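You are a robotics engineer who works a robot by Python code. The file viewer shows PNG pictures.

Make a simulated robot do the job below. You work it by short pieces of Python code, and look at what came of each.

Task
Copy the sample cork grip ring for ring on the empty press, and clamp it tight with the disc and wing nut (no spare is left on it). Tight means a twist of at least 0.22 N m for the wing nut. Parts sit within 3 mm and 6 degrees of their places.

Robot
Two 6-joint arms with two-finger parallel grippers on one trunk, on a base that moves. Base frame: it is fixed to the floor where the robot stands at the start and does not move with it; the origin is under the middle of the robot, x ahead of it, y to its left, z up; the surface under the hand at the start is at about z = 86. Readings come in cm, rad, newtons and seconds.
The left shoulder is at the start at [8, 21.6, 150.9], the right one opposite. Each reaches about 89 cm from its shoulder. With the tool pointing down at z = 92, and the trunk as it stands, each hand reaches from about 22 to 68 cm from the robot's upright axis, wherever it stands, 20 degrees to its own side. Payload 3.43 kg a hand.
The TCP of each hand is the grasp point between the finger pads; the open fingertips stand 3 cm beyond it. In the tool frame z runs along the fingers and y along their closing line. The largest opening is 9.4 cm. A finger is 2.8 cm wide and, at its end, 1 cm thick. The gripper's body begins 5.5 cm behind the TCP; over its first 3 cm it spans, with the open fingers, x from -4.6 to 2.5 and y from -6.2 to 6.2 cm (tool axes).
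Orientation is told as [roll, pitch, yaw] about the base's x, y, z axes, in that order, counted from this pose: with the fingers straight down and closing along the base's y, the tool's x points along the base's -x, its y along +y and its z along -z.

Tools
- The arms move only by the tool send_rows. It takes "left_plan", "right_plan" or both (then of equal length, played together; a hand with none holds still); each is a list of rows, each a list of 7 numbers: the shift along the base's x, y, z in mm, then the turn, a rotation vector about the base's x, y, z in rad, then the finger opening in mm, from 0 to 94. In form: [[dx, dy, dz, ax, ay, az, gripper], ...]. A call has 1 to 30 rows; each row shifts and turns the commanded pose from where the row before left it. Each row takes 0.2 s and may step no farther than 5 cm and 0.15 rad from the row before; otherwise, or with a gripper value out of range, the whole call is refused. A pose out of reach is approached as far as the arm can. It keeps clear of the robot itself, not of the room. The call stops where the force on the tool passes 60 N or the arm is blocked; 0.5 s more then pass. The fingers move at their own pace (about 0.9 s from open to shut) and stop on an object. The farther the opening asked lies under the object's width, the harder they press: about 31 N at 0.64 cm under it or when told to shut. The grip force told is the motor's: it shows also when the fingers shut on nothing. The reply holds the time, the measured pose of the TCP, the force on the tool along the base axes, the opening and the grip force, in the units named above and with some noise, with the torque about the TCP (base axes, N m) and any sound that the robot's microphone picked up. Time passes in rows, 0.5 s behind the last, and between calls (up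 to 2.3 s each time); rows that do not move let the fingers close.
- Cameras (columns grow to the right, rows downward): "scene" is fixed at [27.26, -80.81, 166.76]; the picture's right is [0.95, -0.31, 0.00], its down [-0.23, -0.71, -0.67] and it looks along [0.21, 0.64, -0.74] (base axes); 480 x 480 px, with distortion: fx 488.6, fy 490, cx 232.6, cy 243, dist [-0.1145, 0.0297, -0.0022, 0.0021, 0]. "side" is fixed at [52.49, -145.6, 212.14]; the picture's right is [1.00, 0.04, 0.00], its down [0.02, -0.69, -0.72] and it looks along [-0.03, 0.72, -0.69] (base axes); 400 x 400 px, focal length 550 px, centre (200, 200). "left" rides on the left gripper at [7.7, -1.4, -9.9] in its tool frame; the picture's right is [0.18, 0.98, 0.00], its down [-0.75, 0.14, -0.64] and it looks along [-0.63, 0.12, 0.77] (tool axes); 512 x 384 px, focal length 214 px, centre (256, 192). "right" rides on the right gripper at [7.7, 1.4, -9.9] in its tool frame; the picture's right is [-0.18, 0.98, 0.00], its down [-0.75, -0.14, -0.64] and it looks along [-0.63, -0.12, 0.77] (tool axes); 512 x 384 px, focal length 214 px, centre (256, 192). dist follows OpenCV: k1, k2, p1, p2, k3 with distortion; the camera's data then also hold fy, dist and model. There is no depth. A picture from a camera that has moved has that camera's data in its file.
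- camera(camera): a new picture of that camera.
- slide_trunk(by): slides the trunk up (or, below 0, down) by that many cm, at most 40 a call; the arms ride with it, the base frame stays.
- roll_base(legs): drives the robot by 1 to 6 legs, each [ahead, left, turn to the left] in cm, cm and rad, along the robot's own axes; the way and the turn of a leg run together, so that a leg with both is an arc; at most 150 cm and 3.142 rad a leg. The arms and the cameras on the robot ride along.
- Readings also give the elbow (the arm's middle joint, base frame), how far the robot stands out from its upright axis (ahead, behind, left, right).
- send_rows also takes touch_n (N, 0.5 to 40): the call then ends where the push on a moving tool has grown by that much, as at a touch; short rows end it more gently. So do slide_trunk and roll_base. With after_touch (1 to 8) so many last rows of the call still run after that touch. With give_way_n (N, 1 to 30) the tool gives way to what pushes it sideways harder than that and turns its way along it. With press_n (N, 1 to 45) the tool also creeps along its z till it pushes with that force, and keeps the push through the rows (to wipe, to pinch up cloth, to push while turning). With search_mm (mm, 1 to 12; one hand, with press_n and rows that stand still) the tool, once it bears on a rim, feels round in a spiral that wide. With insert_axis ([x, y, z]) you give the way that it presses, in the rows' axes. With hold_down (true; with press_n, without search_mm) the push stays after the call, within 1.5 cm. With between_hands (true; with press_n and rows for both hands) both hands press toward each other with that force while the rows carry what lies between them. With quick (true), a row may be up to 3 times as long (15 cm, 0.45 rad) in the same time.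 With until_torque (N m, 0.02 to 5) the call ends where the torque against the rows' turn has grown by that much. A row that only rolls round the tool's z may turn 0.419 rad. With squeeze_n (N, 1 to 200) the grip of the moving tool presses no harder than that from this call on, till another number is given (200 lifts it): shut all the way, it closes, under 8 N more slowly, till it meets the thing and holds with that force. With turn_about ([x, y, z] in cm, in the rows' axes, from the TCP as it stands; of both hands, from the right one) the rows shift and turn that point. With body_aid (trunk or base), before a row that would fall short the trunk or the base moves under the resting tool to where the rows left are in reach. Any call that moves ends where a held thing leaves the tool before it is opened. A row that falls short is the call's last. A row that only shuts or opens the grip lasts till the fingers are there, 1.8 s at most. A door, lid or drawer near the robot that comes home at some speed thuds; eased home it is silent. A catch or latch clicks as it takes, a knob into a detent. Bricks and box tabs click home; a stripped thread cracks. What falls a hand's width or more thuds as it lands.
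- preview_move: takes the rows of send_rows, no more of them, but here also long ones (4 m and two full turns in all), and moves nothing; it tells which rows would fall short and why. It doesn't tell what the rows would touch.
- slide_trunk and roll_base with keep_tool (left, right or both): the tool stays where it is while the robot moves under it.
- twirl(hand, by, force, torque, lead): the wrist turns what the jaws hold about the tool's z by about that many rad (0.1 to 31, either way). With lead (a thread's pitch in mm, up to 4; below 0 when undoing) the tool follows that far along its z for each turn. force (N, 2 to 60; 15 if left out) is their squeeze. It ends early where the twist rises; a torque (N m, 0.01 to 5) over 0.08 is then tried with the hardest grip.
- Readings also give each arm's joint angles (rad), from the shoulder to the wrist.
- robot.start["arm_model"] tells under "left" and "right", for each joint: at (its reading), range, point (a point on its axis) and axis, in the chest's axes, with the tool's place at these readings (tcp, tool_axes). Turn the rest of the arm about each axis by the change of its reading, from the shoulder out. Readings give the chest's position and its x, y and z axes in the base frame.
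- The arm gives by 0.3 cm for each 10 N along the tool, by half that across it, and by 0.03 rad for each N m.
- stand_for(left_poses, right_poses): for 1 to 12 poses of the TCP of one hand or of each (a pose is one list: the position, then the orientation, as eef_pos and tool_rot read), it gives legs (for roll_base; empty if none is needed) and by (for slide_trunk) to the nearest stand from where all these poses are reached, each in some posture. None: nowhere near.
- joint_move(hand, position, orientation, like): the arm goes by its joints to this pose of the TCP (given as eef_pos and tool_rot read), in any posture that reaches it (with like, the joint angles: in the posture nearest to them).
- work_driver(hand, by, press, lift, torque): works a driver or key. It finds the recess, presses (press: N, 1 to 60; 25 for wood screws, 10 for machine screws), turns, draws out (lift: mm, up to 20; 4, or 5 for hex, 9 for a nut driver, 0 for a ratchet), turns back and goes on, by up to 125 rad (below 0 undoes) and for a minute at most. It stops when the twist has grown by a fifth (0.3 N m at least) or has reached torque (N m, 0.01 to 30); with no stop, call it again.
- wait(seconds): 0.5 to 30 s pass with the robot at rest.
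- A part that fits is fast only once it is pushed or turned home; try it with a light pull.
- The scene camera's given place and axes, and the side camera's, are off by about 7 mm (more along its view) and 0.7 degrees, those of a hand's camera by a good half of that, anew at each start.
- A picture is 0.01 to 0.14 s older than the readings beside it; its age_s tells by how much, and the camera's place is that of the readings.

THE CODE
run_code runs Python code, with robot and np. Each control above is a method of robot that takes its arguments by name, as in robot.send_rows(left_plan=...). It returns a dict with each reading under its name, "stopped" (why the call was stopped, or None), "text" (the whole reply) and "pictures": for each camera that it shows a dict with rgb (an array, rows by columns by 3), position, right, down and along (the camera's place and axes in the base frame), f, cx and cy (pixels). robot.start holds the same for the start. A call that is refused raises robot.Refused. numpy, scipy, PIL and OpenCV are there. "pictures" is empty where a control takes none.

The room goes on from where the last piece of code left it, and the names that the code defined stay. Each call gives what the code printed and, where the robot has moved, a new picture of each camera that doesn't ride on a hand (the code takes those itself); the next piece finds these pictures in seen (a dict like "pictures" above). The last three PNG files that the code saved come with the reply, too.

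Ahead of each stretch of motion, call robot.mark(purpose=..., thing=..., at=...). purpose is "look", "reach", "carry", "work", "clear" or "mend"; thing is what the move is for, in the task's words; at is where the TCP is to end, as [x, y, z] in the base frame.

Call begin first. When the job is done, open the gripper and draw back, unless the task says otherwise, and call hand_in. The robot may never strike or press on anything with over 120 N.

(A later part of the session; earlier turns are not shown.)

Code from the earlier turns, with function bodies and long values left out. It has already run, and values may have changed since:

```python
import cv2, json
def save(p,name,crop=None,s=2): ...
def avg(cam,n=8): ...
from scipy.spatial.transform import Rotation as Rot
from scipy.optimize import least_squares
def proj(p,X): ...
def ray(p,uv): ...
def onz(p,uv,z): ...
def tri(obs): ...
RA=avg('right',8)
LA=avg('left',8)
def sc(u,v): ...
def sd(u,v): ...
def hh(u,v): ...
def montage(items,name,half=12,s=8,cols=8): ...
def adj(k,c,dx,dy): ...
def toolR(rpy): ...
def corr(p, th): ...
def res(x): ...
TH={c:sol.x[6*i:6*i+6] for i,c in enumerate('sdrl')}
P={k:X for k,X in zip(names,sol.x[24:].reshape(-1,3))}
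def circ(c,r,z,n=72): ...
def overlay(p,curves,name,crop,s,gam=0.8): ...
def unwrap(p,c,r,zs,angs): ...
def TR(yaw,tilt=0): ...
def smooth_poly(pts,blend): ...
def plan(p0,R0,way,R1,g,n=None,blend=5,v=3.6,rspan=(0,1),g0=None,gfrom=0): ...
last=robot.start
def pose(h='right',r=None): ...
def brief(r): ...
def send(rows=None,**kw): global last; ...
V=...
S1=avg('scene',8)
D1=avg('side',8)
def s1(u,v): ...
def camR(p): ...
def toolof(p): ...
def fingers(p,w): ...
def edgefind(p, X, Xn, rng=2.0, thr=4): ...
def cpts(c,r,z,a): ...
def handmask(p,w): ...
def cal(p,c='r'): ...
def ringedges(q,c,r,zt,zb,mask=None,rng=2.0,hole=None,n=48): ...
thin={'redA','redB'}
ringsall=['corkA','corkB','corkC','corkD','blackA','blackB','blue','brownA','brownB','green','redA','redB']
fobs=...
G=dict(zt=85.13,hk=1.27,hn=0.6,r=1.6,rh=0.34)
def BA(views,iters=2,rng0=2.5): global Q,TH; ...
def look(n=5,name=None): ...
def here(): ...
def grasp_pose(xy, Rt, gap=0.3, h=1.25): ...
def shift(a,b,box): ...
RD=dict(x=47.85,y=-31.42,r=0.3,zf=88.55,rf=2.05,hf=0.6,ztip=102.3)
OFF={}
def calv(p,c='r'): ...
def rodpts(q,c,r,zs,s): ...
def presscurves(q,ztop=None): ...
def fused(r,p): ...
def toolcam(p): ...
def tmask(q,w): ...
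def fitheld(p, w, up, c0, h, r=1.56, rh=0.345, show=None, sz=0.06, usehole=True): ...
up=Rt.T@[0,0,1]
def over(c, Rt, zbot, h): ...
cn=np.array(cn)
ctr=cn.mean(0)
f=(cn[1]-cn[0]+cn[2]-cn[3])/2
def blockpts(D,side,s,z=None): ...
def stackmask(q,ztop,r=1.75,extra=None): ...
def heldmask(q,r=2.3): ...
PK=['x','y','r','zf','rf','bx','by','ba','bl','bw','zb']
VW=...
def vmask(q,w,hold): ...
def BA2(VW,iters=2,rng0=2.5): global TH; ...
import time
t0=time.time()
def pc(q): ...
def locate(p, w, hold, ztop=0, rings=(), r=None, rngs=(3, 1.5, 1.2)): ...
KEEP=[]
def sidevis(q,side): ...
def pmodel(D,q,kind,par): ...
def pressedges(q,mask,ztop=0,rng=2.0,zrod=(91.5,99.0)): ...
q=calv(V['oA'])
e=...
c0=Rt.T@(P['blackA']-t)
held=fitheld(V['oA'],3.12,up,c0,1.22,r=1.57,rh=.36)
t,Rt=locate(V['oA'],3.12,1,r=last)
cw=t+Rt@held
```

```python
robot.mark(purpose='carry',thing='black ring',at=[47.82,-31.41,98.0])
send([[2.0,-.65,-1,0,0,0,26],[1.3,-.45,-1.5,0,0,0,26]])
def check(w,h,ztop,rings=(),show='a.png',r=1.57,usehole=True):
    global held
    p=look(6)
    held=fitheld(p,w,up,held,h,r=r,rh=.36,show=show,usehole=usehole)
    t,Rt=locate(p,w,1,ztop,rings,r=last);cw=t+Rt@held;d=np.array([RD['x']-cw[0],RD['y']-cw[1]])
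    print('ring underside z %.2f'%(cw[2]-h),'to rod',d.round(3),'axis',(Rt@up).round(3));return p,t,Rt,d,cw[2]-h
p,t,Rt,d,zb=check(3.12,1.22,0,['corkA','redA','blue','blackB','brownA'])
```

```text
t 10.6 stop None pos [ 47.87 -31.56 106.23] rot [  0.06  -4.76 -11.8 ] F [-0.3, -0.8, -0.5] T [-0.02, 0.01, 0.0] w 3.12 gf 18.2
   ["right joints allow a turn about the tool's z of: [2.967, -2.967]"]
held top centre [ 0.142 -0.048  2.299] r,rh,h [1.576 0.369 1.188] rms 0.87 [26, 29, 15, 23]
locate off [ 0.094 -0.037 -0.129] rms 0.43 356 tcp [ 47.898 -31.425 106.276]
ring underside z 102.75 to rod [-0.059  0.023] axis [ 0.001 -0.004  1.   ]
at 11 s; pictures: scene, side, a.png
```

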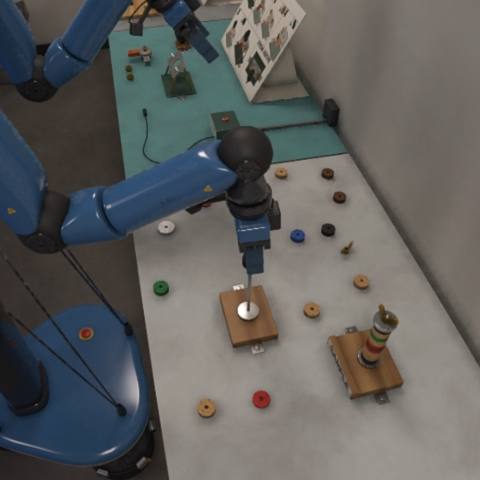

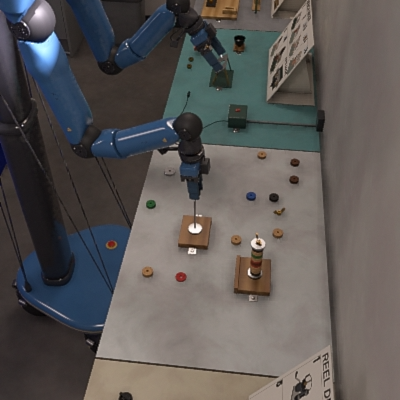

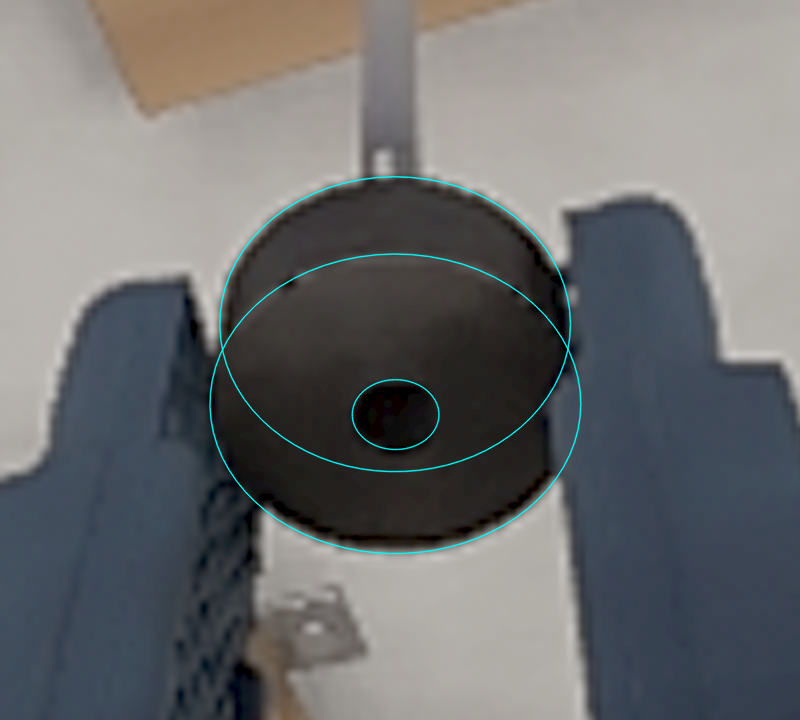

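```python
def lateral(p,w,ztop,d,zmax=99.3):
    q=calv(p);EP=[e for e in pressedges(q,vmask(q,w,1),ztop,1.5,(max(93,ztop+1),zmax)) if e[0]=='rod']
    v=np.array([RD['x'],RD['y']])-q['position'][:2];v/=np.linalg.norm(v);n=np.array([-v[1],v[0]])
    if len(EP)<2: print('no rod edges');return d
    def res(x):
        D=dict(RD,x=RD['x']+x[0]*n[0],y=RD['y']+x[0]*n[1],r=x[1])
        return np.concatenate([((proj(q,pmodel(D,q,k,par))-e)*nr).sum(1)/.2 for k,par,e,nr in EP])
    x=least_squares(res,[0,.3],loss='soft_l1').x;print('rod lateral',x.round(3),[len(e[2]) for e in EP]);return d+x[0]*n
d2=lateral(p,3.12,0,d);print(d2)
rows=[[d2[0]*10,d2[1]*10,-2,0,0,0,26]]+[[0,0,-3,0,0,0,26]]*6
send(rows,touch_n=3)
p=look(4);overlay(cal(p),[],'a.png',(205,80,305,200),7,.6)
```

```text
rod lateral [-0.034  0.298] [19, 19]
[-0.0713645  -0.00799453]
t 12.4 stop None pos [ 47.82 -31.42 104.2 ] rot [  0.06  -4.76 -11.8 ] F [-0.3, 1.2, 0.7] T [0.06, -0.01, 0.0] w 3.12 gf 18.4
   ["right joints allow a turn about the tool's z of: [2.967, -2.967]"]
at 12 s; pictures: scene, side, a.png
```

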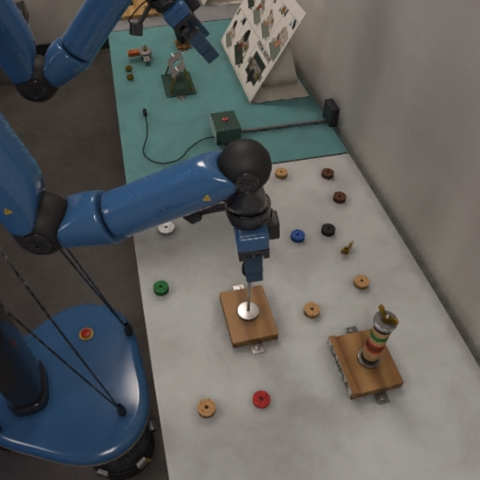

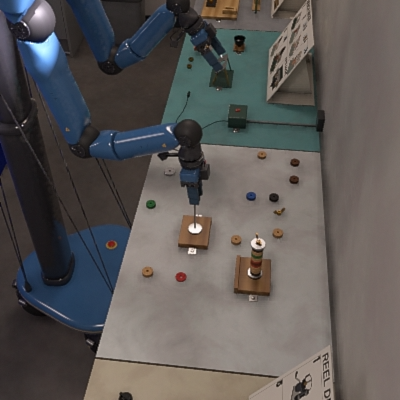

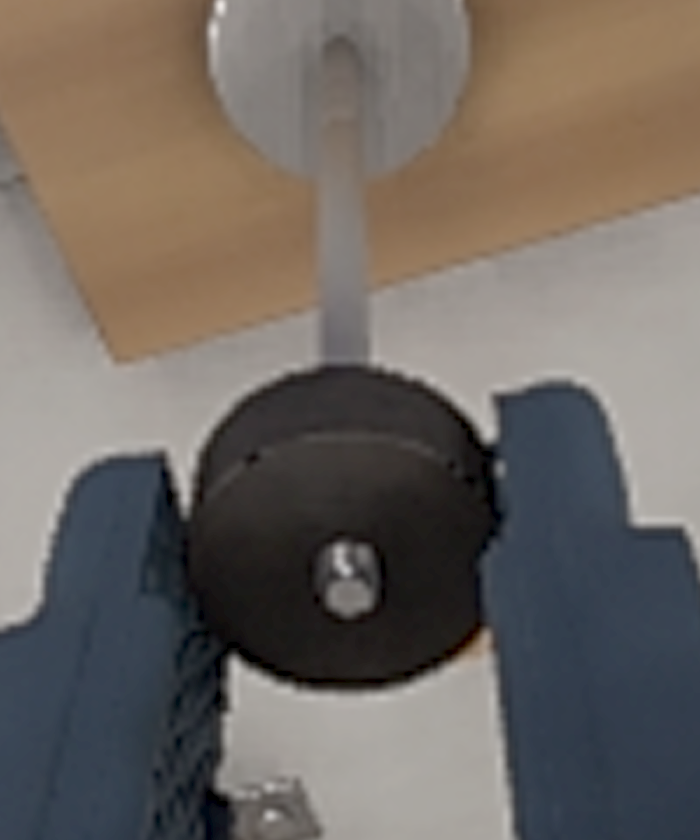

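```python
p_,t,Rt,d,zb=check(3.12,1.22,0,['corkA','redA','blue','blackB','brownA'],show=None,usehole=False)
q=calv(p_);uv=(205+349.5/7-.5,80+595.5/7-.5);dr=ray(q,uv);s=((np.array([RD['x'],RD['y']])-q['position'][:2])@dr[:2])/(dr[:2]@dr[:2]);print('tip',q['position']+s*dr)
send([[0,0,-(t[2]-97.5)*10/7,0,0,0,26]]*7,touch_n=8)
if not last['stopped']:
    robot.mark(purpose='clear',thing='black ring',at=list(last['right_eef_pos']))
    send([[0,0,0,0,0,0,54]])
p=look(4);save(p,'r.png')
```

```text
held top centre [ 0.148 -0.041  2.299] r,rh,h [1.575 0.36  1.179] rms 0.67 [26, 29, 14]
locate off [ 0.058  0.089 -0.152] rms 0.4 346 tcp [ 47.854 -31.404 104.177]
ring underside z 100.65 to rod [-0.014 -0.005] axis [-0.001 -0.004  1.   ]
tip [ 47.894082   -31.43340782 102.24662215]
t 15.5 stop None pos [ 47.72 -31.47  97.42] rot [  0.17  -4.87 -11.8 ] F [0.7, 3.1, 1.0] T [0.07, -0.02, -0.01] w 3.12 gf 18.1
   ["right joints allow a turn about the tool's z of: [2.967, -2.967]"]
t 16.5 stop None pos [ 47.73 -31.64  97.5 ] rot [  0.06  -4.87 -12.26] F [0.4, 0.3, -0.8] T [-0.01, 0.04, -0.01] w 5.38 gf 0.0
   ["right joints allow a turn about the tool's z of: [2.967, -2.967]"]
at 16 s; pictures: scene, side, r.png
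```

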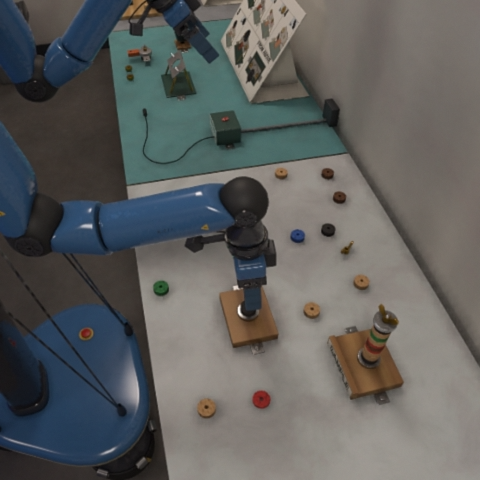

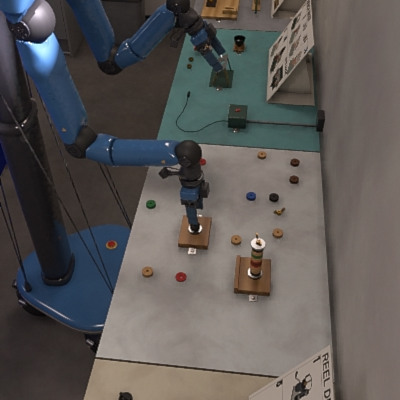

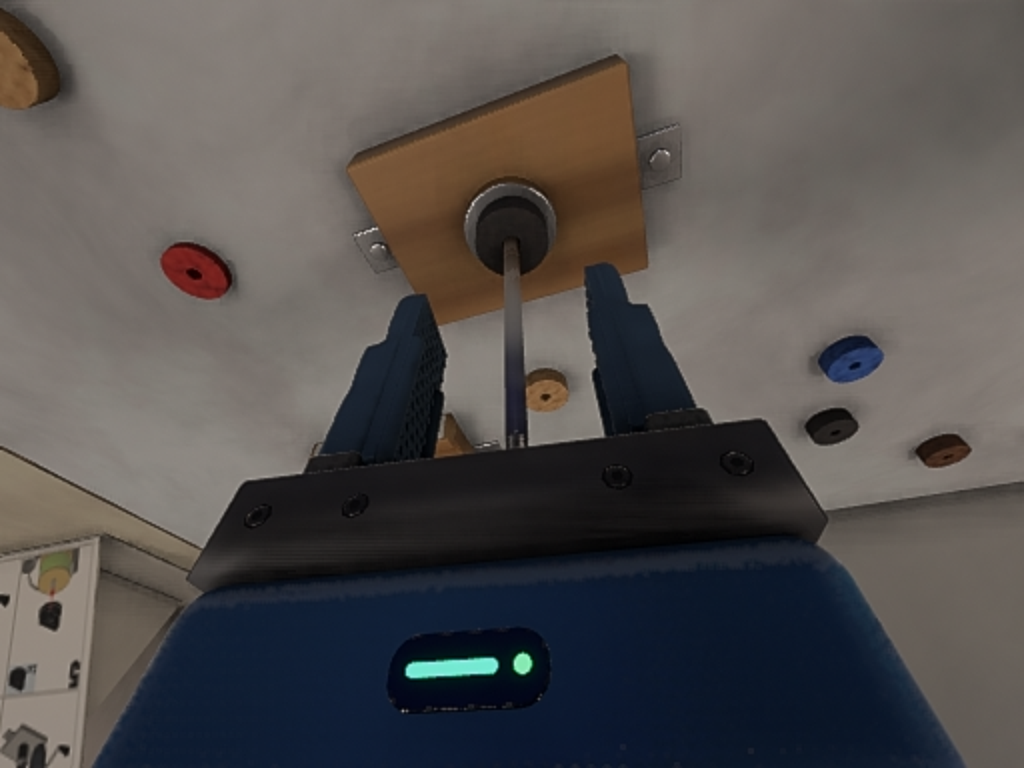

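```python
RD['ztip']=102.25
ZTOP=RD['zf']+1.23
SAMP=np.array([65.4,-48.1])
def boxdist(Xt,lo,hi): return np.linalg.norm(np.maximum(np.maximum(lo-Xt,Xt-hi),0),axis=1)
def clearance(p0,R0,rows,w0,holding=False):
    c=(RD['x'],RD['y'])
    O={'rod':(np.array([[c[0],c[1],z] for z in np.linspace(88,RD['ztip'],40)]),0.3),
       'stack':(np.concatenate([circ(c,1.65,z,24) for z in np.linspace(88,ZTOP,14)]),0),
       'block':(np.concatenate([blockpts(RD,s,np.linspace(-1,1,20)) for s in range(4)]),0),
       'sample':(np.concatenate([circ(SAMP,2.4,z,16) for z in np.linspace(88,104.5,18)]+[np.array([[SAMP[0]+x,SAMP[1]+y,88.8] for x in np.linspace(-6,5,12) for y in np.linspace(-6.6,6.6,12)])]),0)}
    out={k:(99,0) for k in O};p=p0.copy();R=R0.copy();w=w0
    for i,r in enumerate(rows):
        for f in range(4):
            p=p+np.array(r[:3])/40;R=Rot.from_rotvec(np.array(r[3:6])/4).as_matrix()@R
            if not holding: w=r[6]/10
            B=[((-1.4,w/2,0),(1.4,w/2+1,3)),((-1.4,-w/2-1,0),(1.4,-w/2,3)),((-1.4,w/2-.1,-5.5),(1.4,w/2+1.8,0.6)),((-1.4,-w/2-1.8,-5.5),(1.4,-w/2+.1,0.6)),((-4.6,-6.2,-8.5),(2.5,6.2,-5.5)),((-5.5,-6.2,-25),(4.5,6.2,-8.5)),((2,-1,-15),(10.5,4,-8))]
            if holding: B.append(((-2.1,-2.1,1.5),(2.1,2.1,3.55)))
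            for k,(X,rad) in O.items():
                Xt=(X-p)@R;dm=min(boxdist(Xt,np.array(a),np.array(b)).min() for a,b in B)-rad
                if dm<out[k][0]: out[k]=(round(float(dm),2),i)
    return out
def now():
    p=robot.camera(camera='right')['pictures']['right'];t,Rt=toolof(p)
    return 0.6*(np.array(last['right_eef_pos'])+[-.05,.05,0])+0.4*t,Rt
def checked(rows,p0,R0,w0,holding=False,minc=0.3):
    cl=clearance(p0,R0,rows,w0,holding);pv=robot.preview_move(right_plan=rows)['text'];print(len(rows),'rows',cl,pv)
    return pv.startswith('every') and min(v[0] for v in cl.values())>=minc
def seering(k,w=5.4,show='a.png',rngs=(6,3,1.5),r=None,h=None):
    # where ring k lies, in the frame of this picture's fused pose
    p=look(5);KEEP.append(p);t,Rt=toolof(p);tf=0.6*(np.array(last['right_eef_pos'])+[-.05,.05,0])+0.4*t;OFF[id(p)]=tf-t
    q=calv(p);mask=vmask(q,w,0);h=h or (G['hn'] if k in thin else G['hk']);r=r or G['r'];x=np.r_[P[k][:2],r]
    for rng in rngs:
        E=ringedges(q,x[:2],x[2],G['zt']+h,G['zt'],mask,rng)
        so=least_squares(lambda x:np.concatenate([(((proj(q,cpts(x[:2],x[2],G['zt']+(0 if kind=='b' else h),a))-e)*nr).sum(1)+.2)/.4 for kind,a,e,nr in E]+[[(x[2]-r)/.1]]),x,loss='soft_l1');x=so.x
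    print(k,'at',x.round(3),'was',P[k][:2].round(2),'rms',np.sqrt(np.mean(so.fun**2)).round(2),len(so.fun))
    if show: overlay(q,[circ(x,x[2],G['zt']+h),circ(x,x[2],G['zt'])],show,(156,60,356,220),4,.65)
    good=np.sqrt(np.mean(so.fun**2))<1.5 and len(so.fun)>30
    return x[:2],tf,Rt,good
def exitpt(p0,R0,sgn=-1,dist=5,up=1.5):
    f=-R0[:,0].copy();f[2]=0;f/=np.linalg.norm(f);return p0+sgn*dist*f+[0,0,up]
Rg=TR(-12,5);g=grasp_pose(P['corkA'],Rg,0.3)
p0,Rn=now()
rows=plan(p0,Rn,[exitpt(p0,Rn,-1,7.5,2),g+[1.2,2.5,8],g+[0,0,2.6]],Rg,54,blend=[3.5,4])
if checked(rows,p0,Rn,5.4):
    robot.mark(purpose='reach',thing='cork ring',at=g.tolist());send(rows)
    xy,t,Rt,good=seering('corkA')
```

```text
11 rows {'rod': (0.54, 0), 'stack': (5.02, 0), 'block': (7.31, 0), 'sample': (13.84, 0)} every row is in reach
t 19.1 stop None pos [ 34.4  -47.03  91.69] rot [  0.    -4.98 -11.69] F [0.5, -0.3, -0.4] T [0.01, 0.01, 0.0] w 5.38 gf 0.1
   ["right joints allow a turn about the tool's z of: [3.491, -2.269]"]
corkA at [ 34.712 -47.243   1.617] was [ 34.67 -47.17] rms 0.34 48
at 19 s; pictures: scene, side, a.png
```

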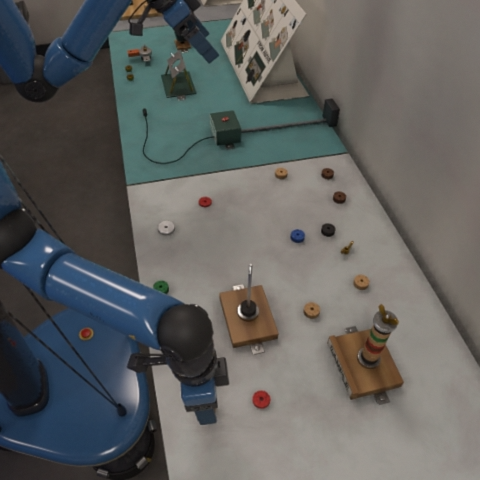

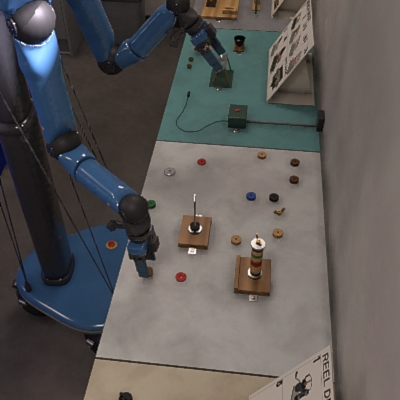

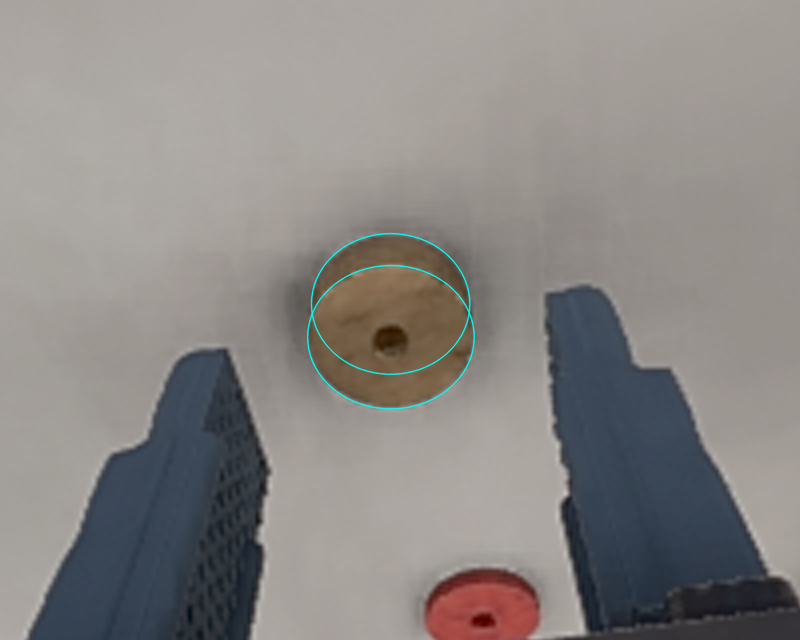

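```python
def gripring(xy,t,Rt,Rg,h,thing,gap=0.3,r=1.6,close=26,opn=54):
    global held,up
    g=grasp_pose(xy,Rg,gap,h);robot.mark(purpose='reach',thing=thing,at=g.tolist())
    send(plan(t,Rt,[g],Rg,opn,n=4)+[[0,0,0,0,0,0,close]])
    return measure_grip(xy,h,r)
def measure_grip(xy,h,r=1.6):
    global held,up
    t,Rt=now();up=Rt.T@[0,0,1];c0=Rt.T@(np.r_[xy,G['zt']+h]-t);print('expected',c0.round(3))
    held=fitheld(look(5),last['right_grip_width'],up,c0,h,r=r,rh=.36,show='b.png');return t,Rt
def carry(t,Rt,Rp,h,thing,close=26,zc=0.65,via=None,blend=None):
    tg=over(held,Rp,RD['ztip']+zc,h);u=t-tg;u[2]=0;L=np.linalg.norm(u);u/=L
    way=via(tg) if via else [t+[0,0,7]-u*.7,tg+u*min(8,L*.5)+[0,0,.7],tg]
    rows=plan(t,Rt,way,Rp,close,blend=blend or [6,5])
    if checked(rows,t,Rt,last['right_grip_width'],True,0.2):
        robot.mark(purpose='carry',thing=thing,at=tg.tolist());send(rows);return True
t,Rt=gripring(xy,t,Rt,Rg,1.23,'cork ring')
if 3.0<last['right_grip_width']<3.3 and carry(t,Rt,TR(-12,5),1.23,'cork ring'):
    w=last['right_grip_width']
    p,t,Rt,d,zb=check(w,1.23,ZTOP,['redA','blue','blackB','brownA','brownB'],r=1.6);d2=lateral(p,w,ZTOP,d);print(d2)
```

```text
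t 21.5 stop None pos [ 34.63 -47.26  89.09] rot [ -0.11  -4.98 -11.69] F [-0.9, -0.5, 2.3] T [-0.01, 0.07, 0.0] w 3.04 gf 18.2
   ["right joints allow a turn about the tool's z of: [3.491, -2.269]"]
expected [ 0.056 -0.031  2.298]
held top centre [ 0.087 -0.043  2.296] r,rh,h [1.588 0.366 1.209] rms 0.84 [22, 28, 15, 24]
12 rows {'rod': (0.32, 11), 'stack': (12.73, 6), 'block': (9.56, 0), 'sample': (17.29, 11)} every row is in reach
t 24.4 stop None pos [ 47.87 -31.38 106.29] rot [  0.    -4.98 -11.69] F [-0.2, -0.6, 0.2] T [0.0, 0.03, 0.02] w 3.04 gf 18.3
   ["right joints allow a turn about the tool's z of: [2.967, -2.967]"]
held top centre [ 0.079 -0.053  2.298] r,rh,h [1.571 0.361 1.245] rms 0.97 [23, 29, 15, 24]
locate off [ 0.059 -0.145  0.078] rms 0.4 363 tcp [ 47.918 -31.378 106.251]
ring underside z 102.73 to rod [-0.144 -0.006] axis [-0.001 -0.001  1.   ]
rod lateral [0.007 0.303] [21, 21]
[-0.14086228  0.00040374]
at 24 s; pictures: scene, side, b.png, a.png
```

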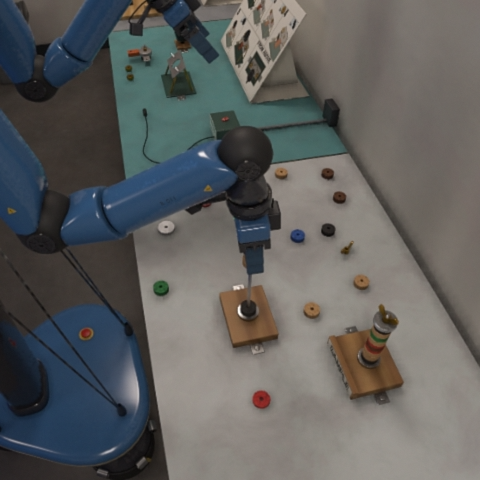

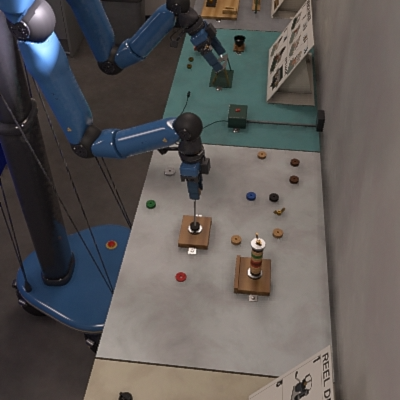

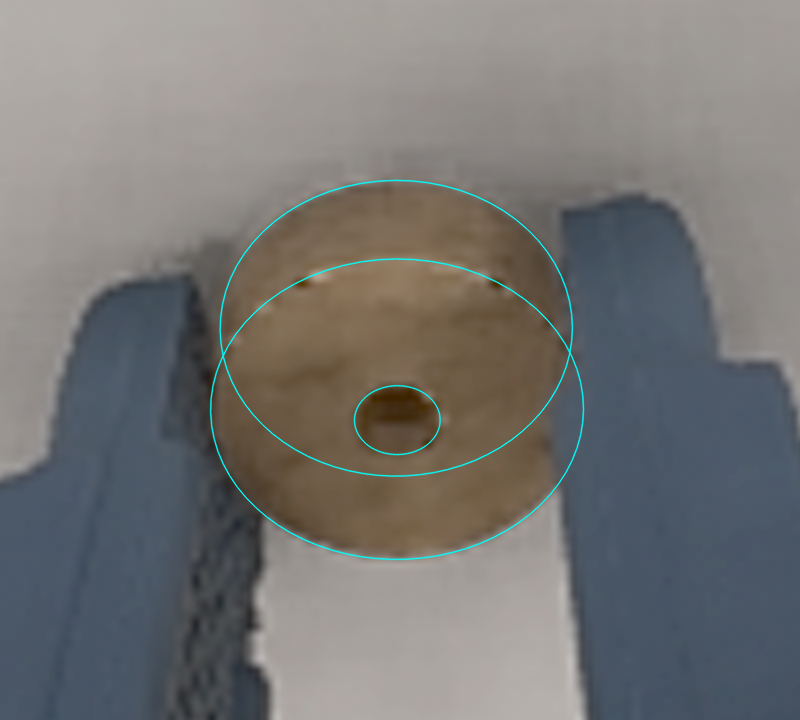

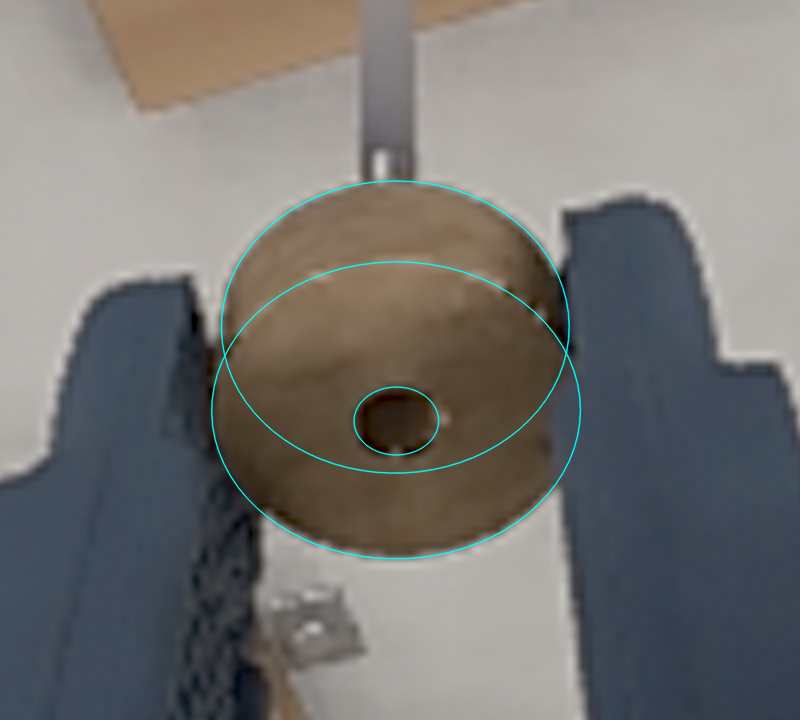

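```python
def thread(t,d,zb,h,thing,close=26,drift=(0.04,0.08),opn=54):
    # zb: present height of the ring's underside
    global ZTOP
    zend=max(97.5,t[2]-(zb-ZTOP)+0.12);D=(t[2]-zend)*10
    robot.mark(purpose='carry',thing=thing,at=[float(t[0]+d[0]),float(t[1]+d[1]),float(zend)])
    first=min(2.0,max(0.5,(zb-RD['ztip'])*10-2.5))
    rows=[[d[0]*10,d[1]*10,-first,0,0,0,close]]+[[0,0,-2,0,0,0,close]]*3+[[0,0,-3,0,0,0,close]]*2
    rest=D-first-12;n=int(np.ceil(rest/5))
    rows+=[[drift[0]*10/n,drift[1]*10/n,-rest/n,0,0,0,close]]*n
    send(rows,touch_n=5)
    if last['stopped'] and last['right_eef_pos'][2]>zend+0.35:
        overlay(cal(look(4)),[],'a.png',(205,80,305,200),7,.6);return False
    robot.mark(purpose='clear',thing=thing,at=[float(v) for v in last['right_eef_pos']])
    send([[0,0,0,0,0,0,opn]]);ZTOP+=h
    p=look(4);q=cal(p);c=(RD['x'],RD['y']);overlay(q,[circ(c,1.6,ZTOP)],'a.png',(176,50,336,230),4.5,.65);return True
ok=thread(t,d2,zb,1.23,'cork ring')
```

```text
t 27.0 stop stopped in row 11 (right hand): the force on the tool changed by as much as was asked; the commanded pose now lies on the row's line, as far along as the tool got pos [ 47.85 -31.53 103.61] rot [  0.17  -4.93 -12.09] F [-0.3, -0.1, -0.5] T [0.02, -0.02, -0.01] w 3.04 gf 18.3
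   ["right joints allow a turn about the tool's z of: [2.967, -2.967]", "stopped in row 11 (right hand): the force on the tool changed by as much as was asked; the commanded pose now lies on the row's line, as far along as the tool got"]
at 27 s; pictures: scene, side, a.png
```

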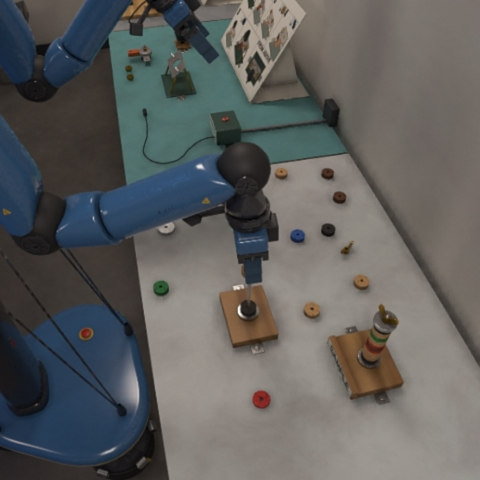

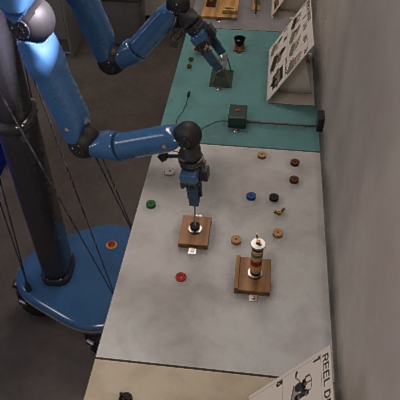

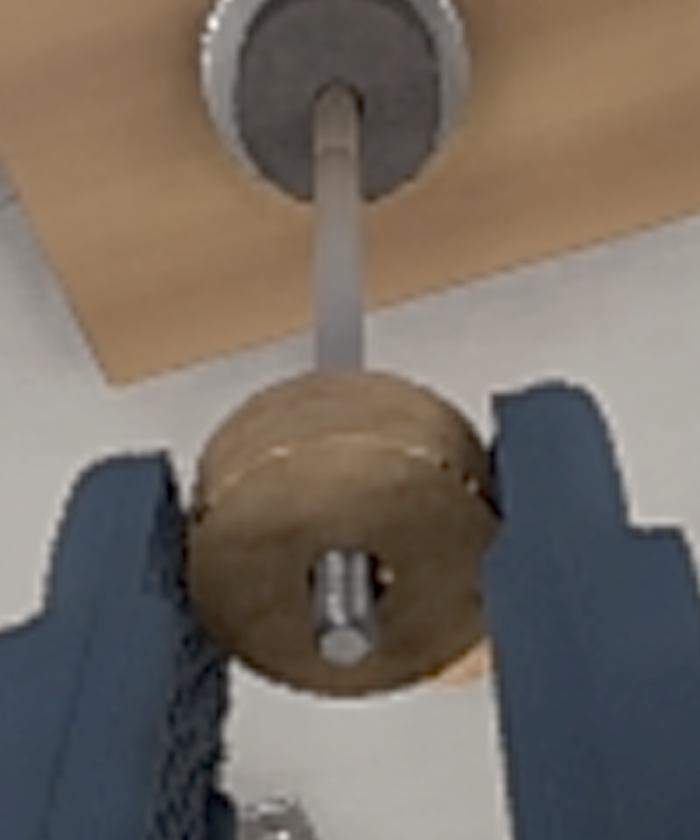

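```python
def finish(h,thing,zend=None,close=26,dxy=(0,0),opn=54,tn=10):
    global ZTOP
    t,Rt=now();zb=(t+Rt@held)[2]-h
    zend=zend or max(97.5,t[2]-(zb-ZTOP)+0.12);D=(t[2]-zend)*10;n=int(np.ceil(D/5))
    send([[dxy[0]*10/n,dxy[1]*10/n,-D/n,0,0,0,close]]*n,touch_n=tn)
    if last['stopped'] and last['right_eef_pos'][2]>zend+0.35:
        overlay(cal(look(4)),[],'a.png',(205,80,305,200),7,.6);return False
    robot.mark(purpose='clear',thing=thing,at=[float(v) for v in last['right_eef_pos']])
    send([[0,0,0,0,0,0,opn]]);ZTOP+=h
    p=look(4);q=cal(p);c=(RD['x'],RD['y']);overlay(q,[circ(c,1.6,ZTOP)],'a.png',(176,50,336,230),4.5,.65);return True
p,t,Rt,d,zb=check(3.04,1.23,ZTOP,['redA','blue','blackB','brownA','brownB'],r=1.6,usehole=False,show='b.png')
ok=finish(1.23,'cork ring',dxy=(0.03,0.06))
```

```text
held top centre [ 0.081 -0.048  2.299] r,rh,h [1.571 0.36  1.237] rms 0.83 [23, 29, 14]
locate off [ 0.022  0.028 -0.151] rms 0.35 326 tcp [ 47.772 -31.325 103.595]
ring underside z 100.07 to rod [ 0.003 -0.069] axis [-0.001 -0.003  1.   ]
t 29.9 stop None pos [ 47.85 -31.43  97.46] rot [  0.17  -4.93 -12.09] F [1.0, -0.1, -0.8] T [-0.02, 0.0, 0.0] w 3.04 gf 18.2
   ["right joints allow a turn about the tool's z of: [2.967, -2.967]"]
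t 30.7 stop None pos [ 47.87 -31.45  97.44] rot [  0.17  -4.93 -12.09] F [0.4, -0.5, 1.1] T [0.01, 0.0, -0.02] w 5.46 gf 0.1
   ["right joints allow a turn about the tool's z of: [2.967, -2.967]"]
at 31 s; pictures: scene, side, b.png, a.png
```

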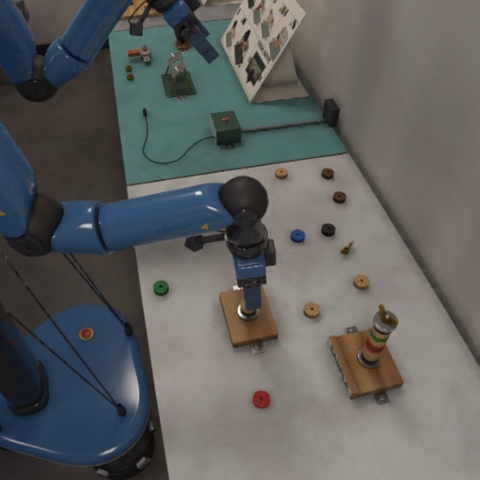

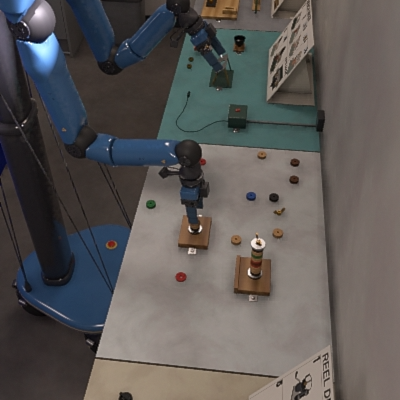

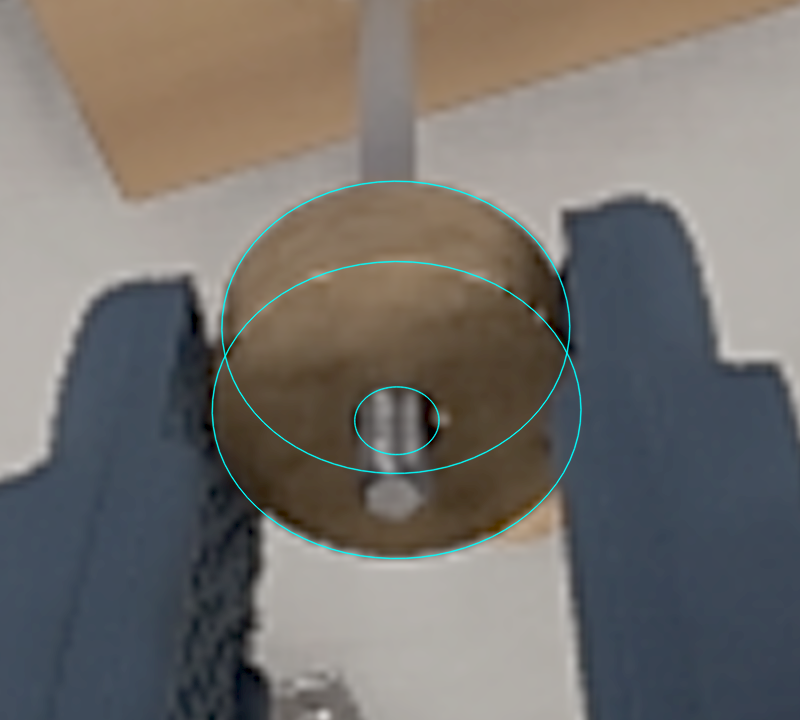

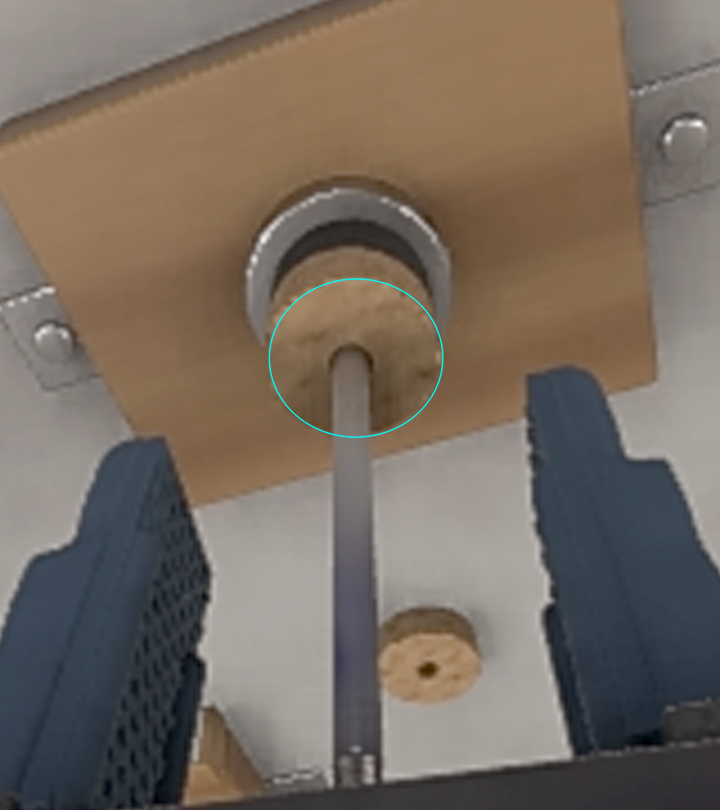

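```python
Rg=TR(-33,5);g=grasp_pose(P['corkB'],Rg,0.3)
p0,Rn=now()
rows=plan(p0,Rn,[exitpt(p0,Rn,1,4.5,2.2),g+[-.3,0,9.5],g+[0,0,2.6]],Rg,54,blend=[3,5],rspan=(0.1,0.85),n=10)
if checked(rows,p0,Rn,5.4):
    robot.mark(purpose='reach',thing='cork ring',at=g.tolist());send(rows)
    xy,t,Rt,good=seering('corkB')
    print(clearance(t,Rt,plan(t,Rt,[g],Rg,54,n=4),5.4))
```

```text
10 rows {'rod': (0.5, 0), 'stack': (3.82, 0), 'block': (5.46, 9), 'sample': (3.5, 9)} every row is in reach
t 33.2 stop None pos [ 60.33 -34.    91.68] rot [  0.06  -4.98 -32.83] F [0.5, -0.3, -0.7] T [0.04, 0.02, 0.0] w 5.46 gf 0.0
   ["right joints allow a turn about the tool's z of: [2.618, -3.316]"]
corkB at [ 60.484 -34.261   1.617] was [ 60.41 -34.13] rms 0.66 49
{'rod': (3.29, 3), 'stack': (5.58, 3), 'block': (4.88, 3), 'sample': (2.97, 3)}
at 33 s; pictures: scene, side, a.png
```

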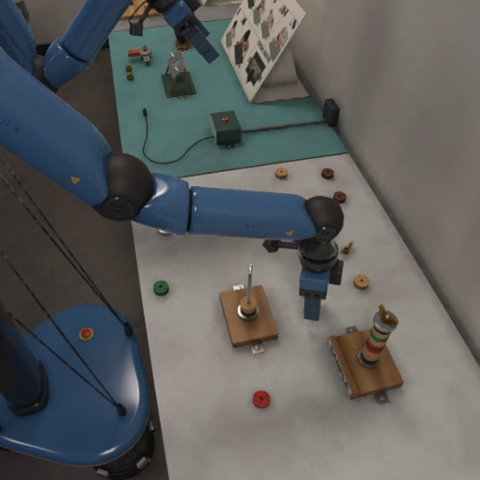

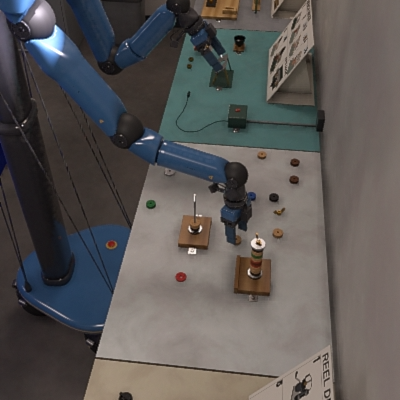

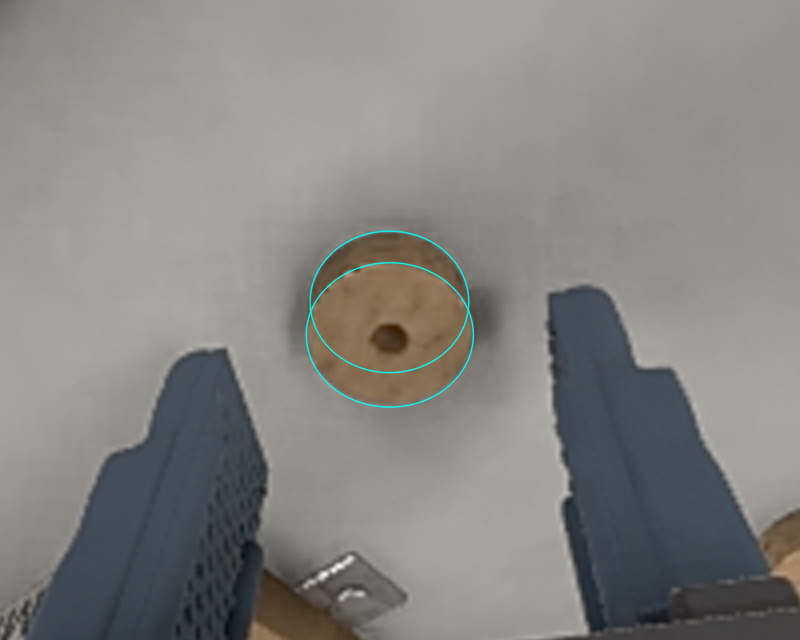

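```python
def thread(t,d,zb,h,thing,close=26,drift=(0.03,0.02),opn=54,tn=8):
    global ZTOP
    zend=max(97.5,t[2]-(zb-ZTOP)+0.12);D=(t[2]-zend)*10
    robot.mark(purpose='carry',thing=thing,at=[float(t[0]+d[0]),float(t[1]+d[1]),float(zend)])
    first=min(2.0,max(0.5,(zb-RD['ztip'])*10-2.5))
    rows=[[d[0]*10,d[1]*10,-first,0,0,0,close]]+[[0,0,-2,0,0,0,close]]*3+[[0,0,-3,0,0,0,close]]*2
    rest=D-first-12;n=int(np.ceil(rest/5))
    rows+=[[drift[0]*10/n,drift[1]*10/n,-rest/n,0,0,0,close]]*n
    send(rows,touch_n=tn)
    if last['stopped'] and last['right_eef_pos'][2]>zend+0.35:
        overlay(cal(look(4)),[],'c.png',(205,80,305,200),7,.6);return False
    robot.mark(purpose='clear',thing=thing,at=[float(v) for v in last['right_eef_pos']])
    send([[0,0,0,0,0,0,opn]]);ZTOP+=h
    p=look(4);q=cal(p);c=(RD['x'],RD['y']);overlay(q,[circ(c,1.6,ZTOP)],'c.png',(176,50,336,230),4.5,.65);return True
REF=['blue','blackB','brownA','brownB']
t,Rt=gripring(xy,t,Rt,Rg,1.23,'cork ring')
if 2.95<last['right_grip_width']<3.3 and carry(t,Rt,TR(-12,5),1.23,'cork ring',via=lambda tg:[t+[-.3,0,9],tg+[8,-1.7,.9],tg]):
    w=last['right_grip_width']
    p,t,Rt,d,zb=check(w,1.23,ZTOP,['redA']+REF,r=1.58);d2=lateral(p,w,ZTOP,d);print(d2)
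    if np.linalg.norm(d2)<0.35 and zb>RD['ztip']+.2: ok=thread(t,d2,zb,1.23,'cork ring')
```

```text
t 35.2 stop None pos [ 60.21 -34.23  89.09] rot [  0.06  -5.21 -32.95] F [0.0, -0.1, 5.2] T [-0.1, 0.12, 0.02] w 3.02 gf 21.2
   ["right joints allow a turn about the tool's z of: [2.618, -3.316]"]
expected [-0.085  0.057  2.341]
held top centre [-0.015 -0.049  2.336] r,rh,h [1.598 0.365 1.193] rms 0.7 [23, 29, 15, 24]
10 rows {'rod': (0.36, 9), 'stack': (5.79, 0), 'block': (5.4, 0), 'sample': (3.79, 0)} every row is in reach
t 37.6 stop None pos [ 47.52 -31.25 106.12] rot [  0.    -4.87 -11.52] F [0.0, 0.3, -0.4] T [-0.02, -0.01, -0.01] w 3.02 gf 21.4
   ["right joints allow a turn about the tool's z of: [2.967, -2.967]"]
held top centre [-0.021 -0.051  2.336] r,rh,h [1.576 0.358 1.231] rms 1.15 [23, 28, 15, 24]
locate off [-0.003  0.034 -0.12 ] rms 0.38 356 tcp [ 47.394 -31.156 106.097]
ring underside z 102.54 to rod [ 0.28 -0.21] axis [0.004 0.    1.   ]
rod lateral [-0.004  0.311] [15, 16]
[ 0.27868    -0.21333285]
at 38 s; pictures: scene, side, b.png, a.png
```

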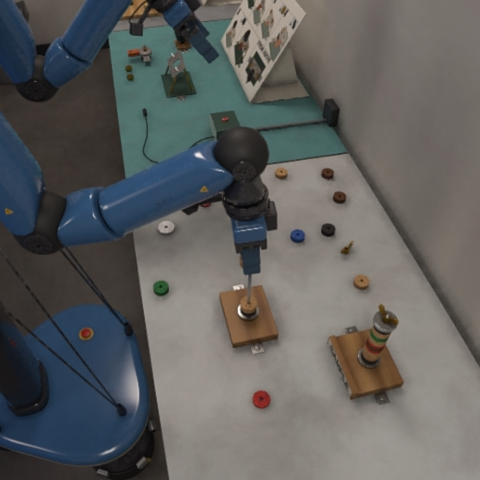

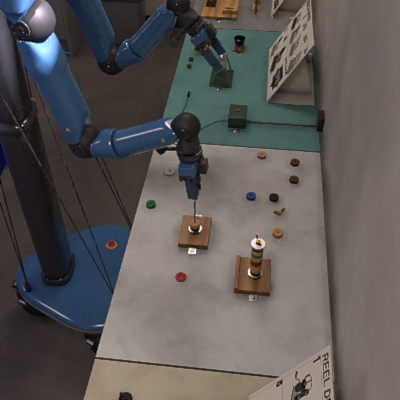

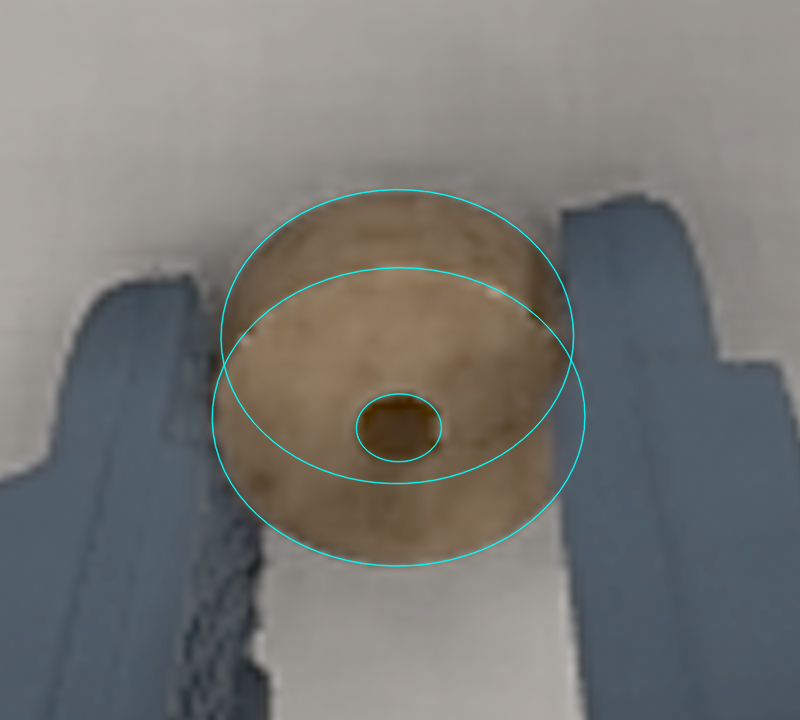

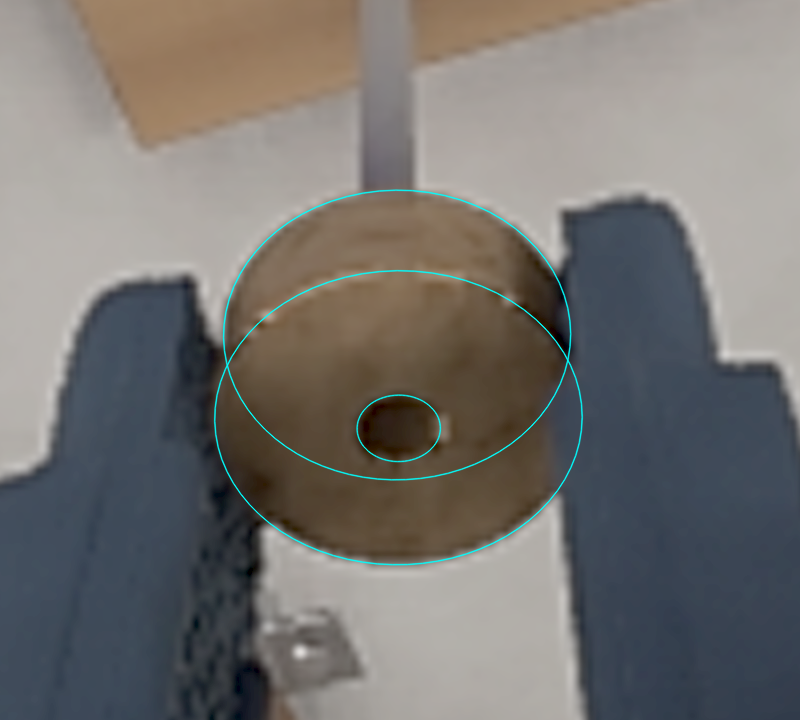

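```python
def thread(t,d,zb,h,thing,close=26,drift=(0.02,0.02),opn=54,tn=8):
    global ZTOP
    zend=max(97.5,t[2]-(zb-ZTOP)+0.15);D=(t[2]-zend)*10
    robot.mark(purpose='carry',thing=thing,at=[float(t[0]+d[0]),float(t[1]+d[1]),float(zend)])
    first=max(0.0,(zb-RD['ztip'])*10-3.5)
    rows=[[d[0]*6,d[1]*6,-first*.4,0,0,0,close],[d[0]*3.3,d[1]*3.3,-first*.6,0,0,0,close]]+[[0,0,-2,0,0,0,close]]*3+[[0,0,-3,0,0,0,close]]*2
    rest=D-first-12;n=int(np.ceil(rest/5))
    rows+=[[drift[0]*10/n,drift[1]*10/n,-rest/n,0,0,0,close]]*n
    send(rows,touch_n=tn)
    if last['stopped'] and last['right_eef_pos'][2]>zend+0.35:
        overlay(cal(look(4)),[],'c.png',(205,80,305,200),7,.6);return False
    robot.mark(purpose='clear',thing=thing,at=[float(v) for v in last['right_eef_pos']])
    send([[0,0,0,0,0,0,opn]]);ZTOP+=h
    p=look(4);q=cal(p);c=(RD['x'],RD['y']);overlay(q,[circ(c,1.6,ZTOP)],'c.png',(176,50,336,230),4.5,.65);return True
ok=thread(t,d2,zb,1.23,'cork ring')
```

```text
t 39.5 stop stopped in row 7 (right hand): the force on the tool changed by as much as was asked; the commanded pose now lies on the row's line, as far along as the tool got pos [ 47.98 -31.57 105.94] rot [  0.11  -4.87 -11.52] F [0.2, -0.1, 1.6] T [0.02, 0.0, 0.03] w 3.02 gf 20.6
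   ["right joints allow a turn about the tool's z of: [2.967, -2.967]", "stopped in row 7 (right hand): the force on the tool changed by as much as was asked; the commanded pose now lies on the row's line, as far along as the tool got"]
at 40 s; pictures: scene, side, c.png
```

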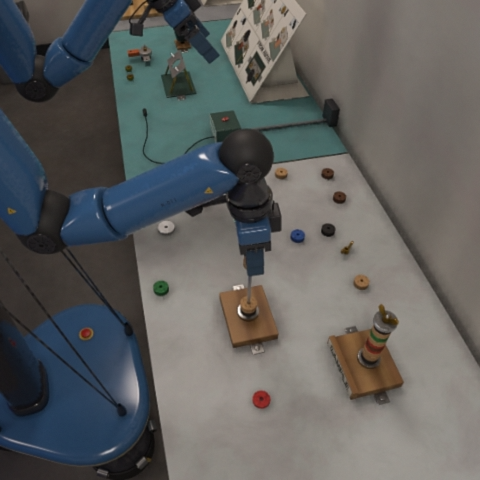

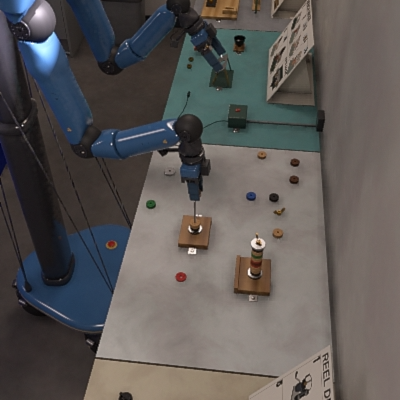

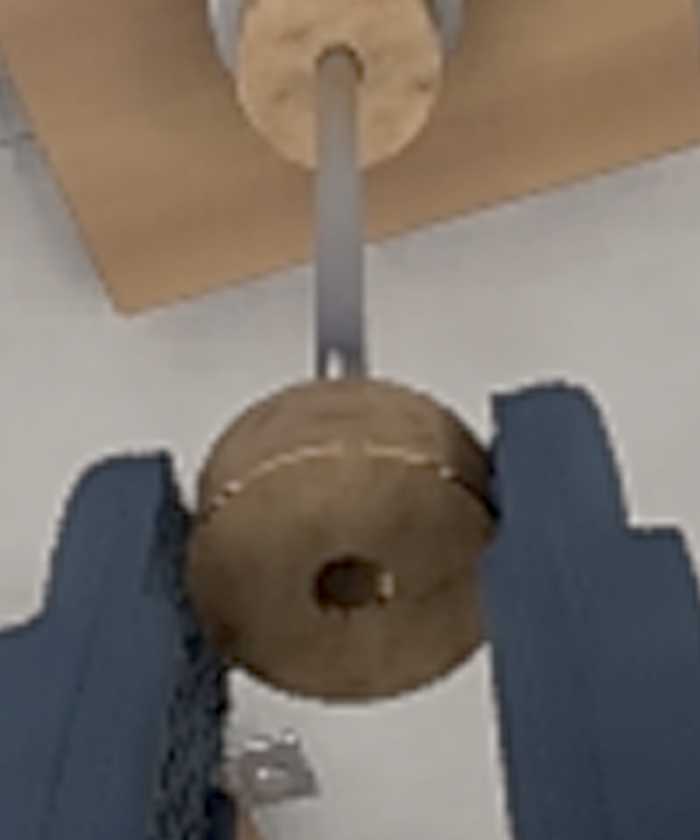

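```python
p,t,Rt,d,zb=check(3.02,1.23,ZTOP,['redA']+REF,r=1.58);d2=lateral(p,3.02,ZTOP,d);print(d2)
```

```text
held top centre [-0.021 -0.053  2.336] r,rh,h [1.575 0.356 1.238] rms 1.2 [23, 29, 15, 24]
locate off [-0.008  0.024 -0.175] rms 0.36 362 tcp [ 47.991 -31.424 105.819]
ring underside z 102.26 to rod [-0.318  0.055] axis [ 0.004 -0.002  1.   ]
rod lateral [0.011 0.306] [19, 20]
[-0.31426141  0.06478307]
at 40 s; pictures: a.png
```

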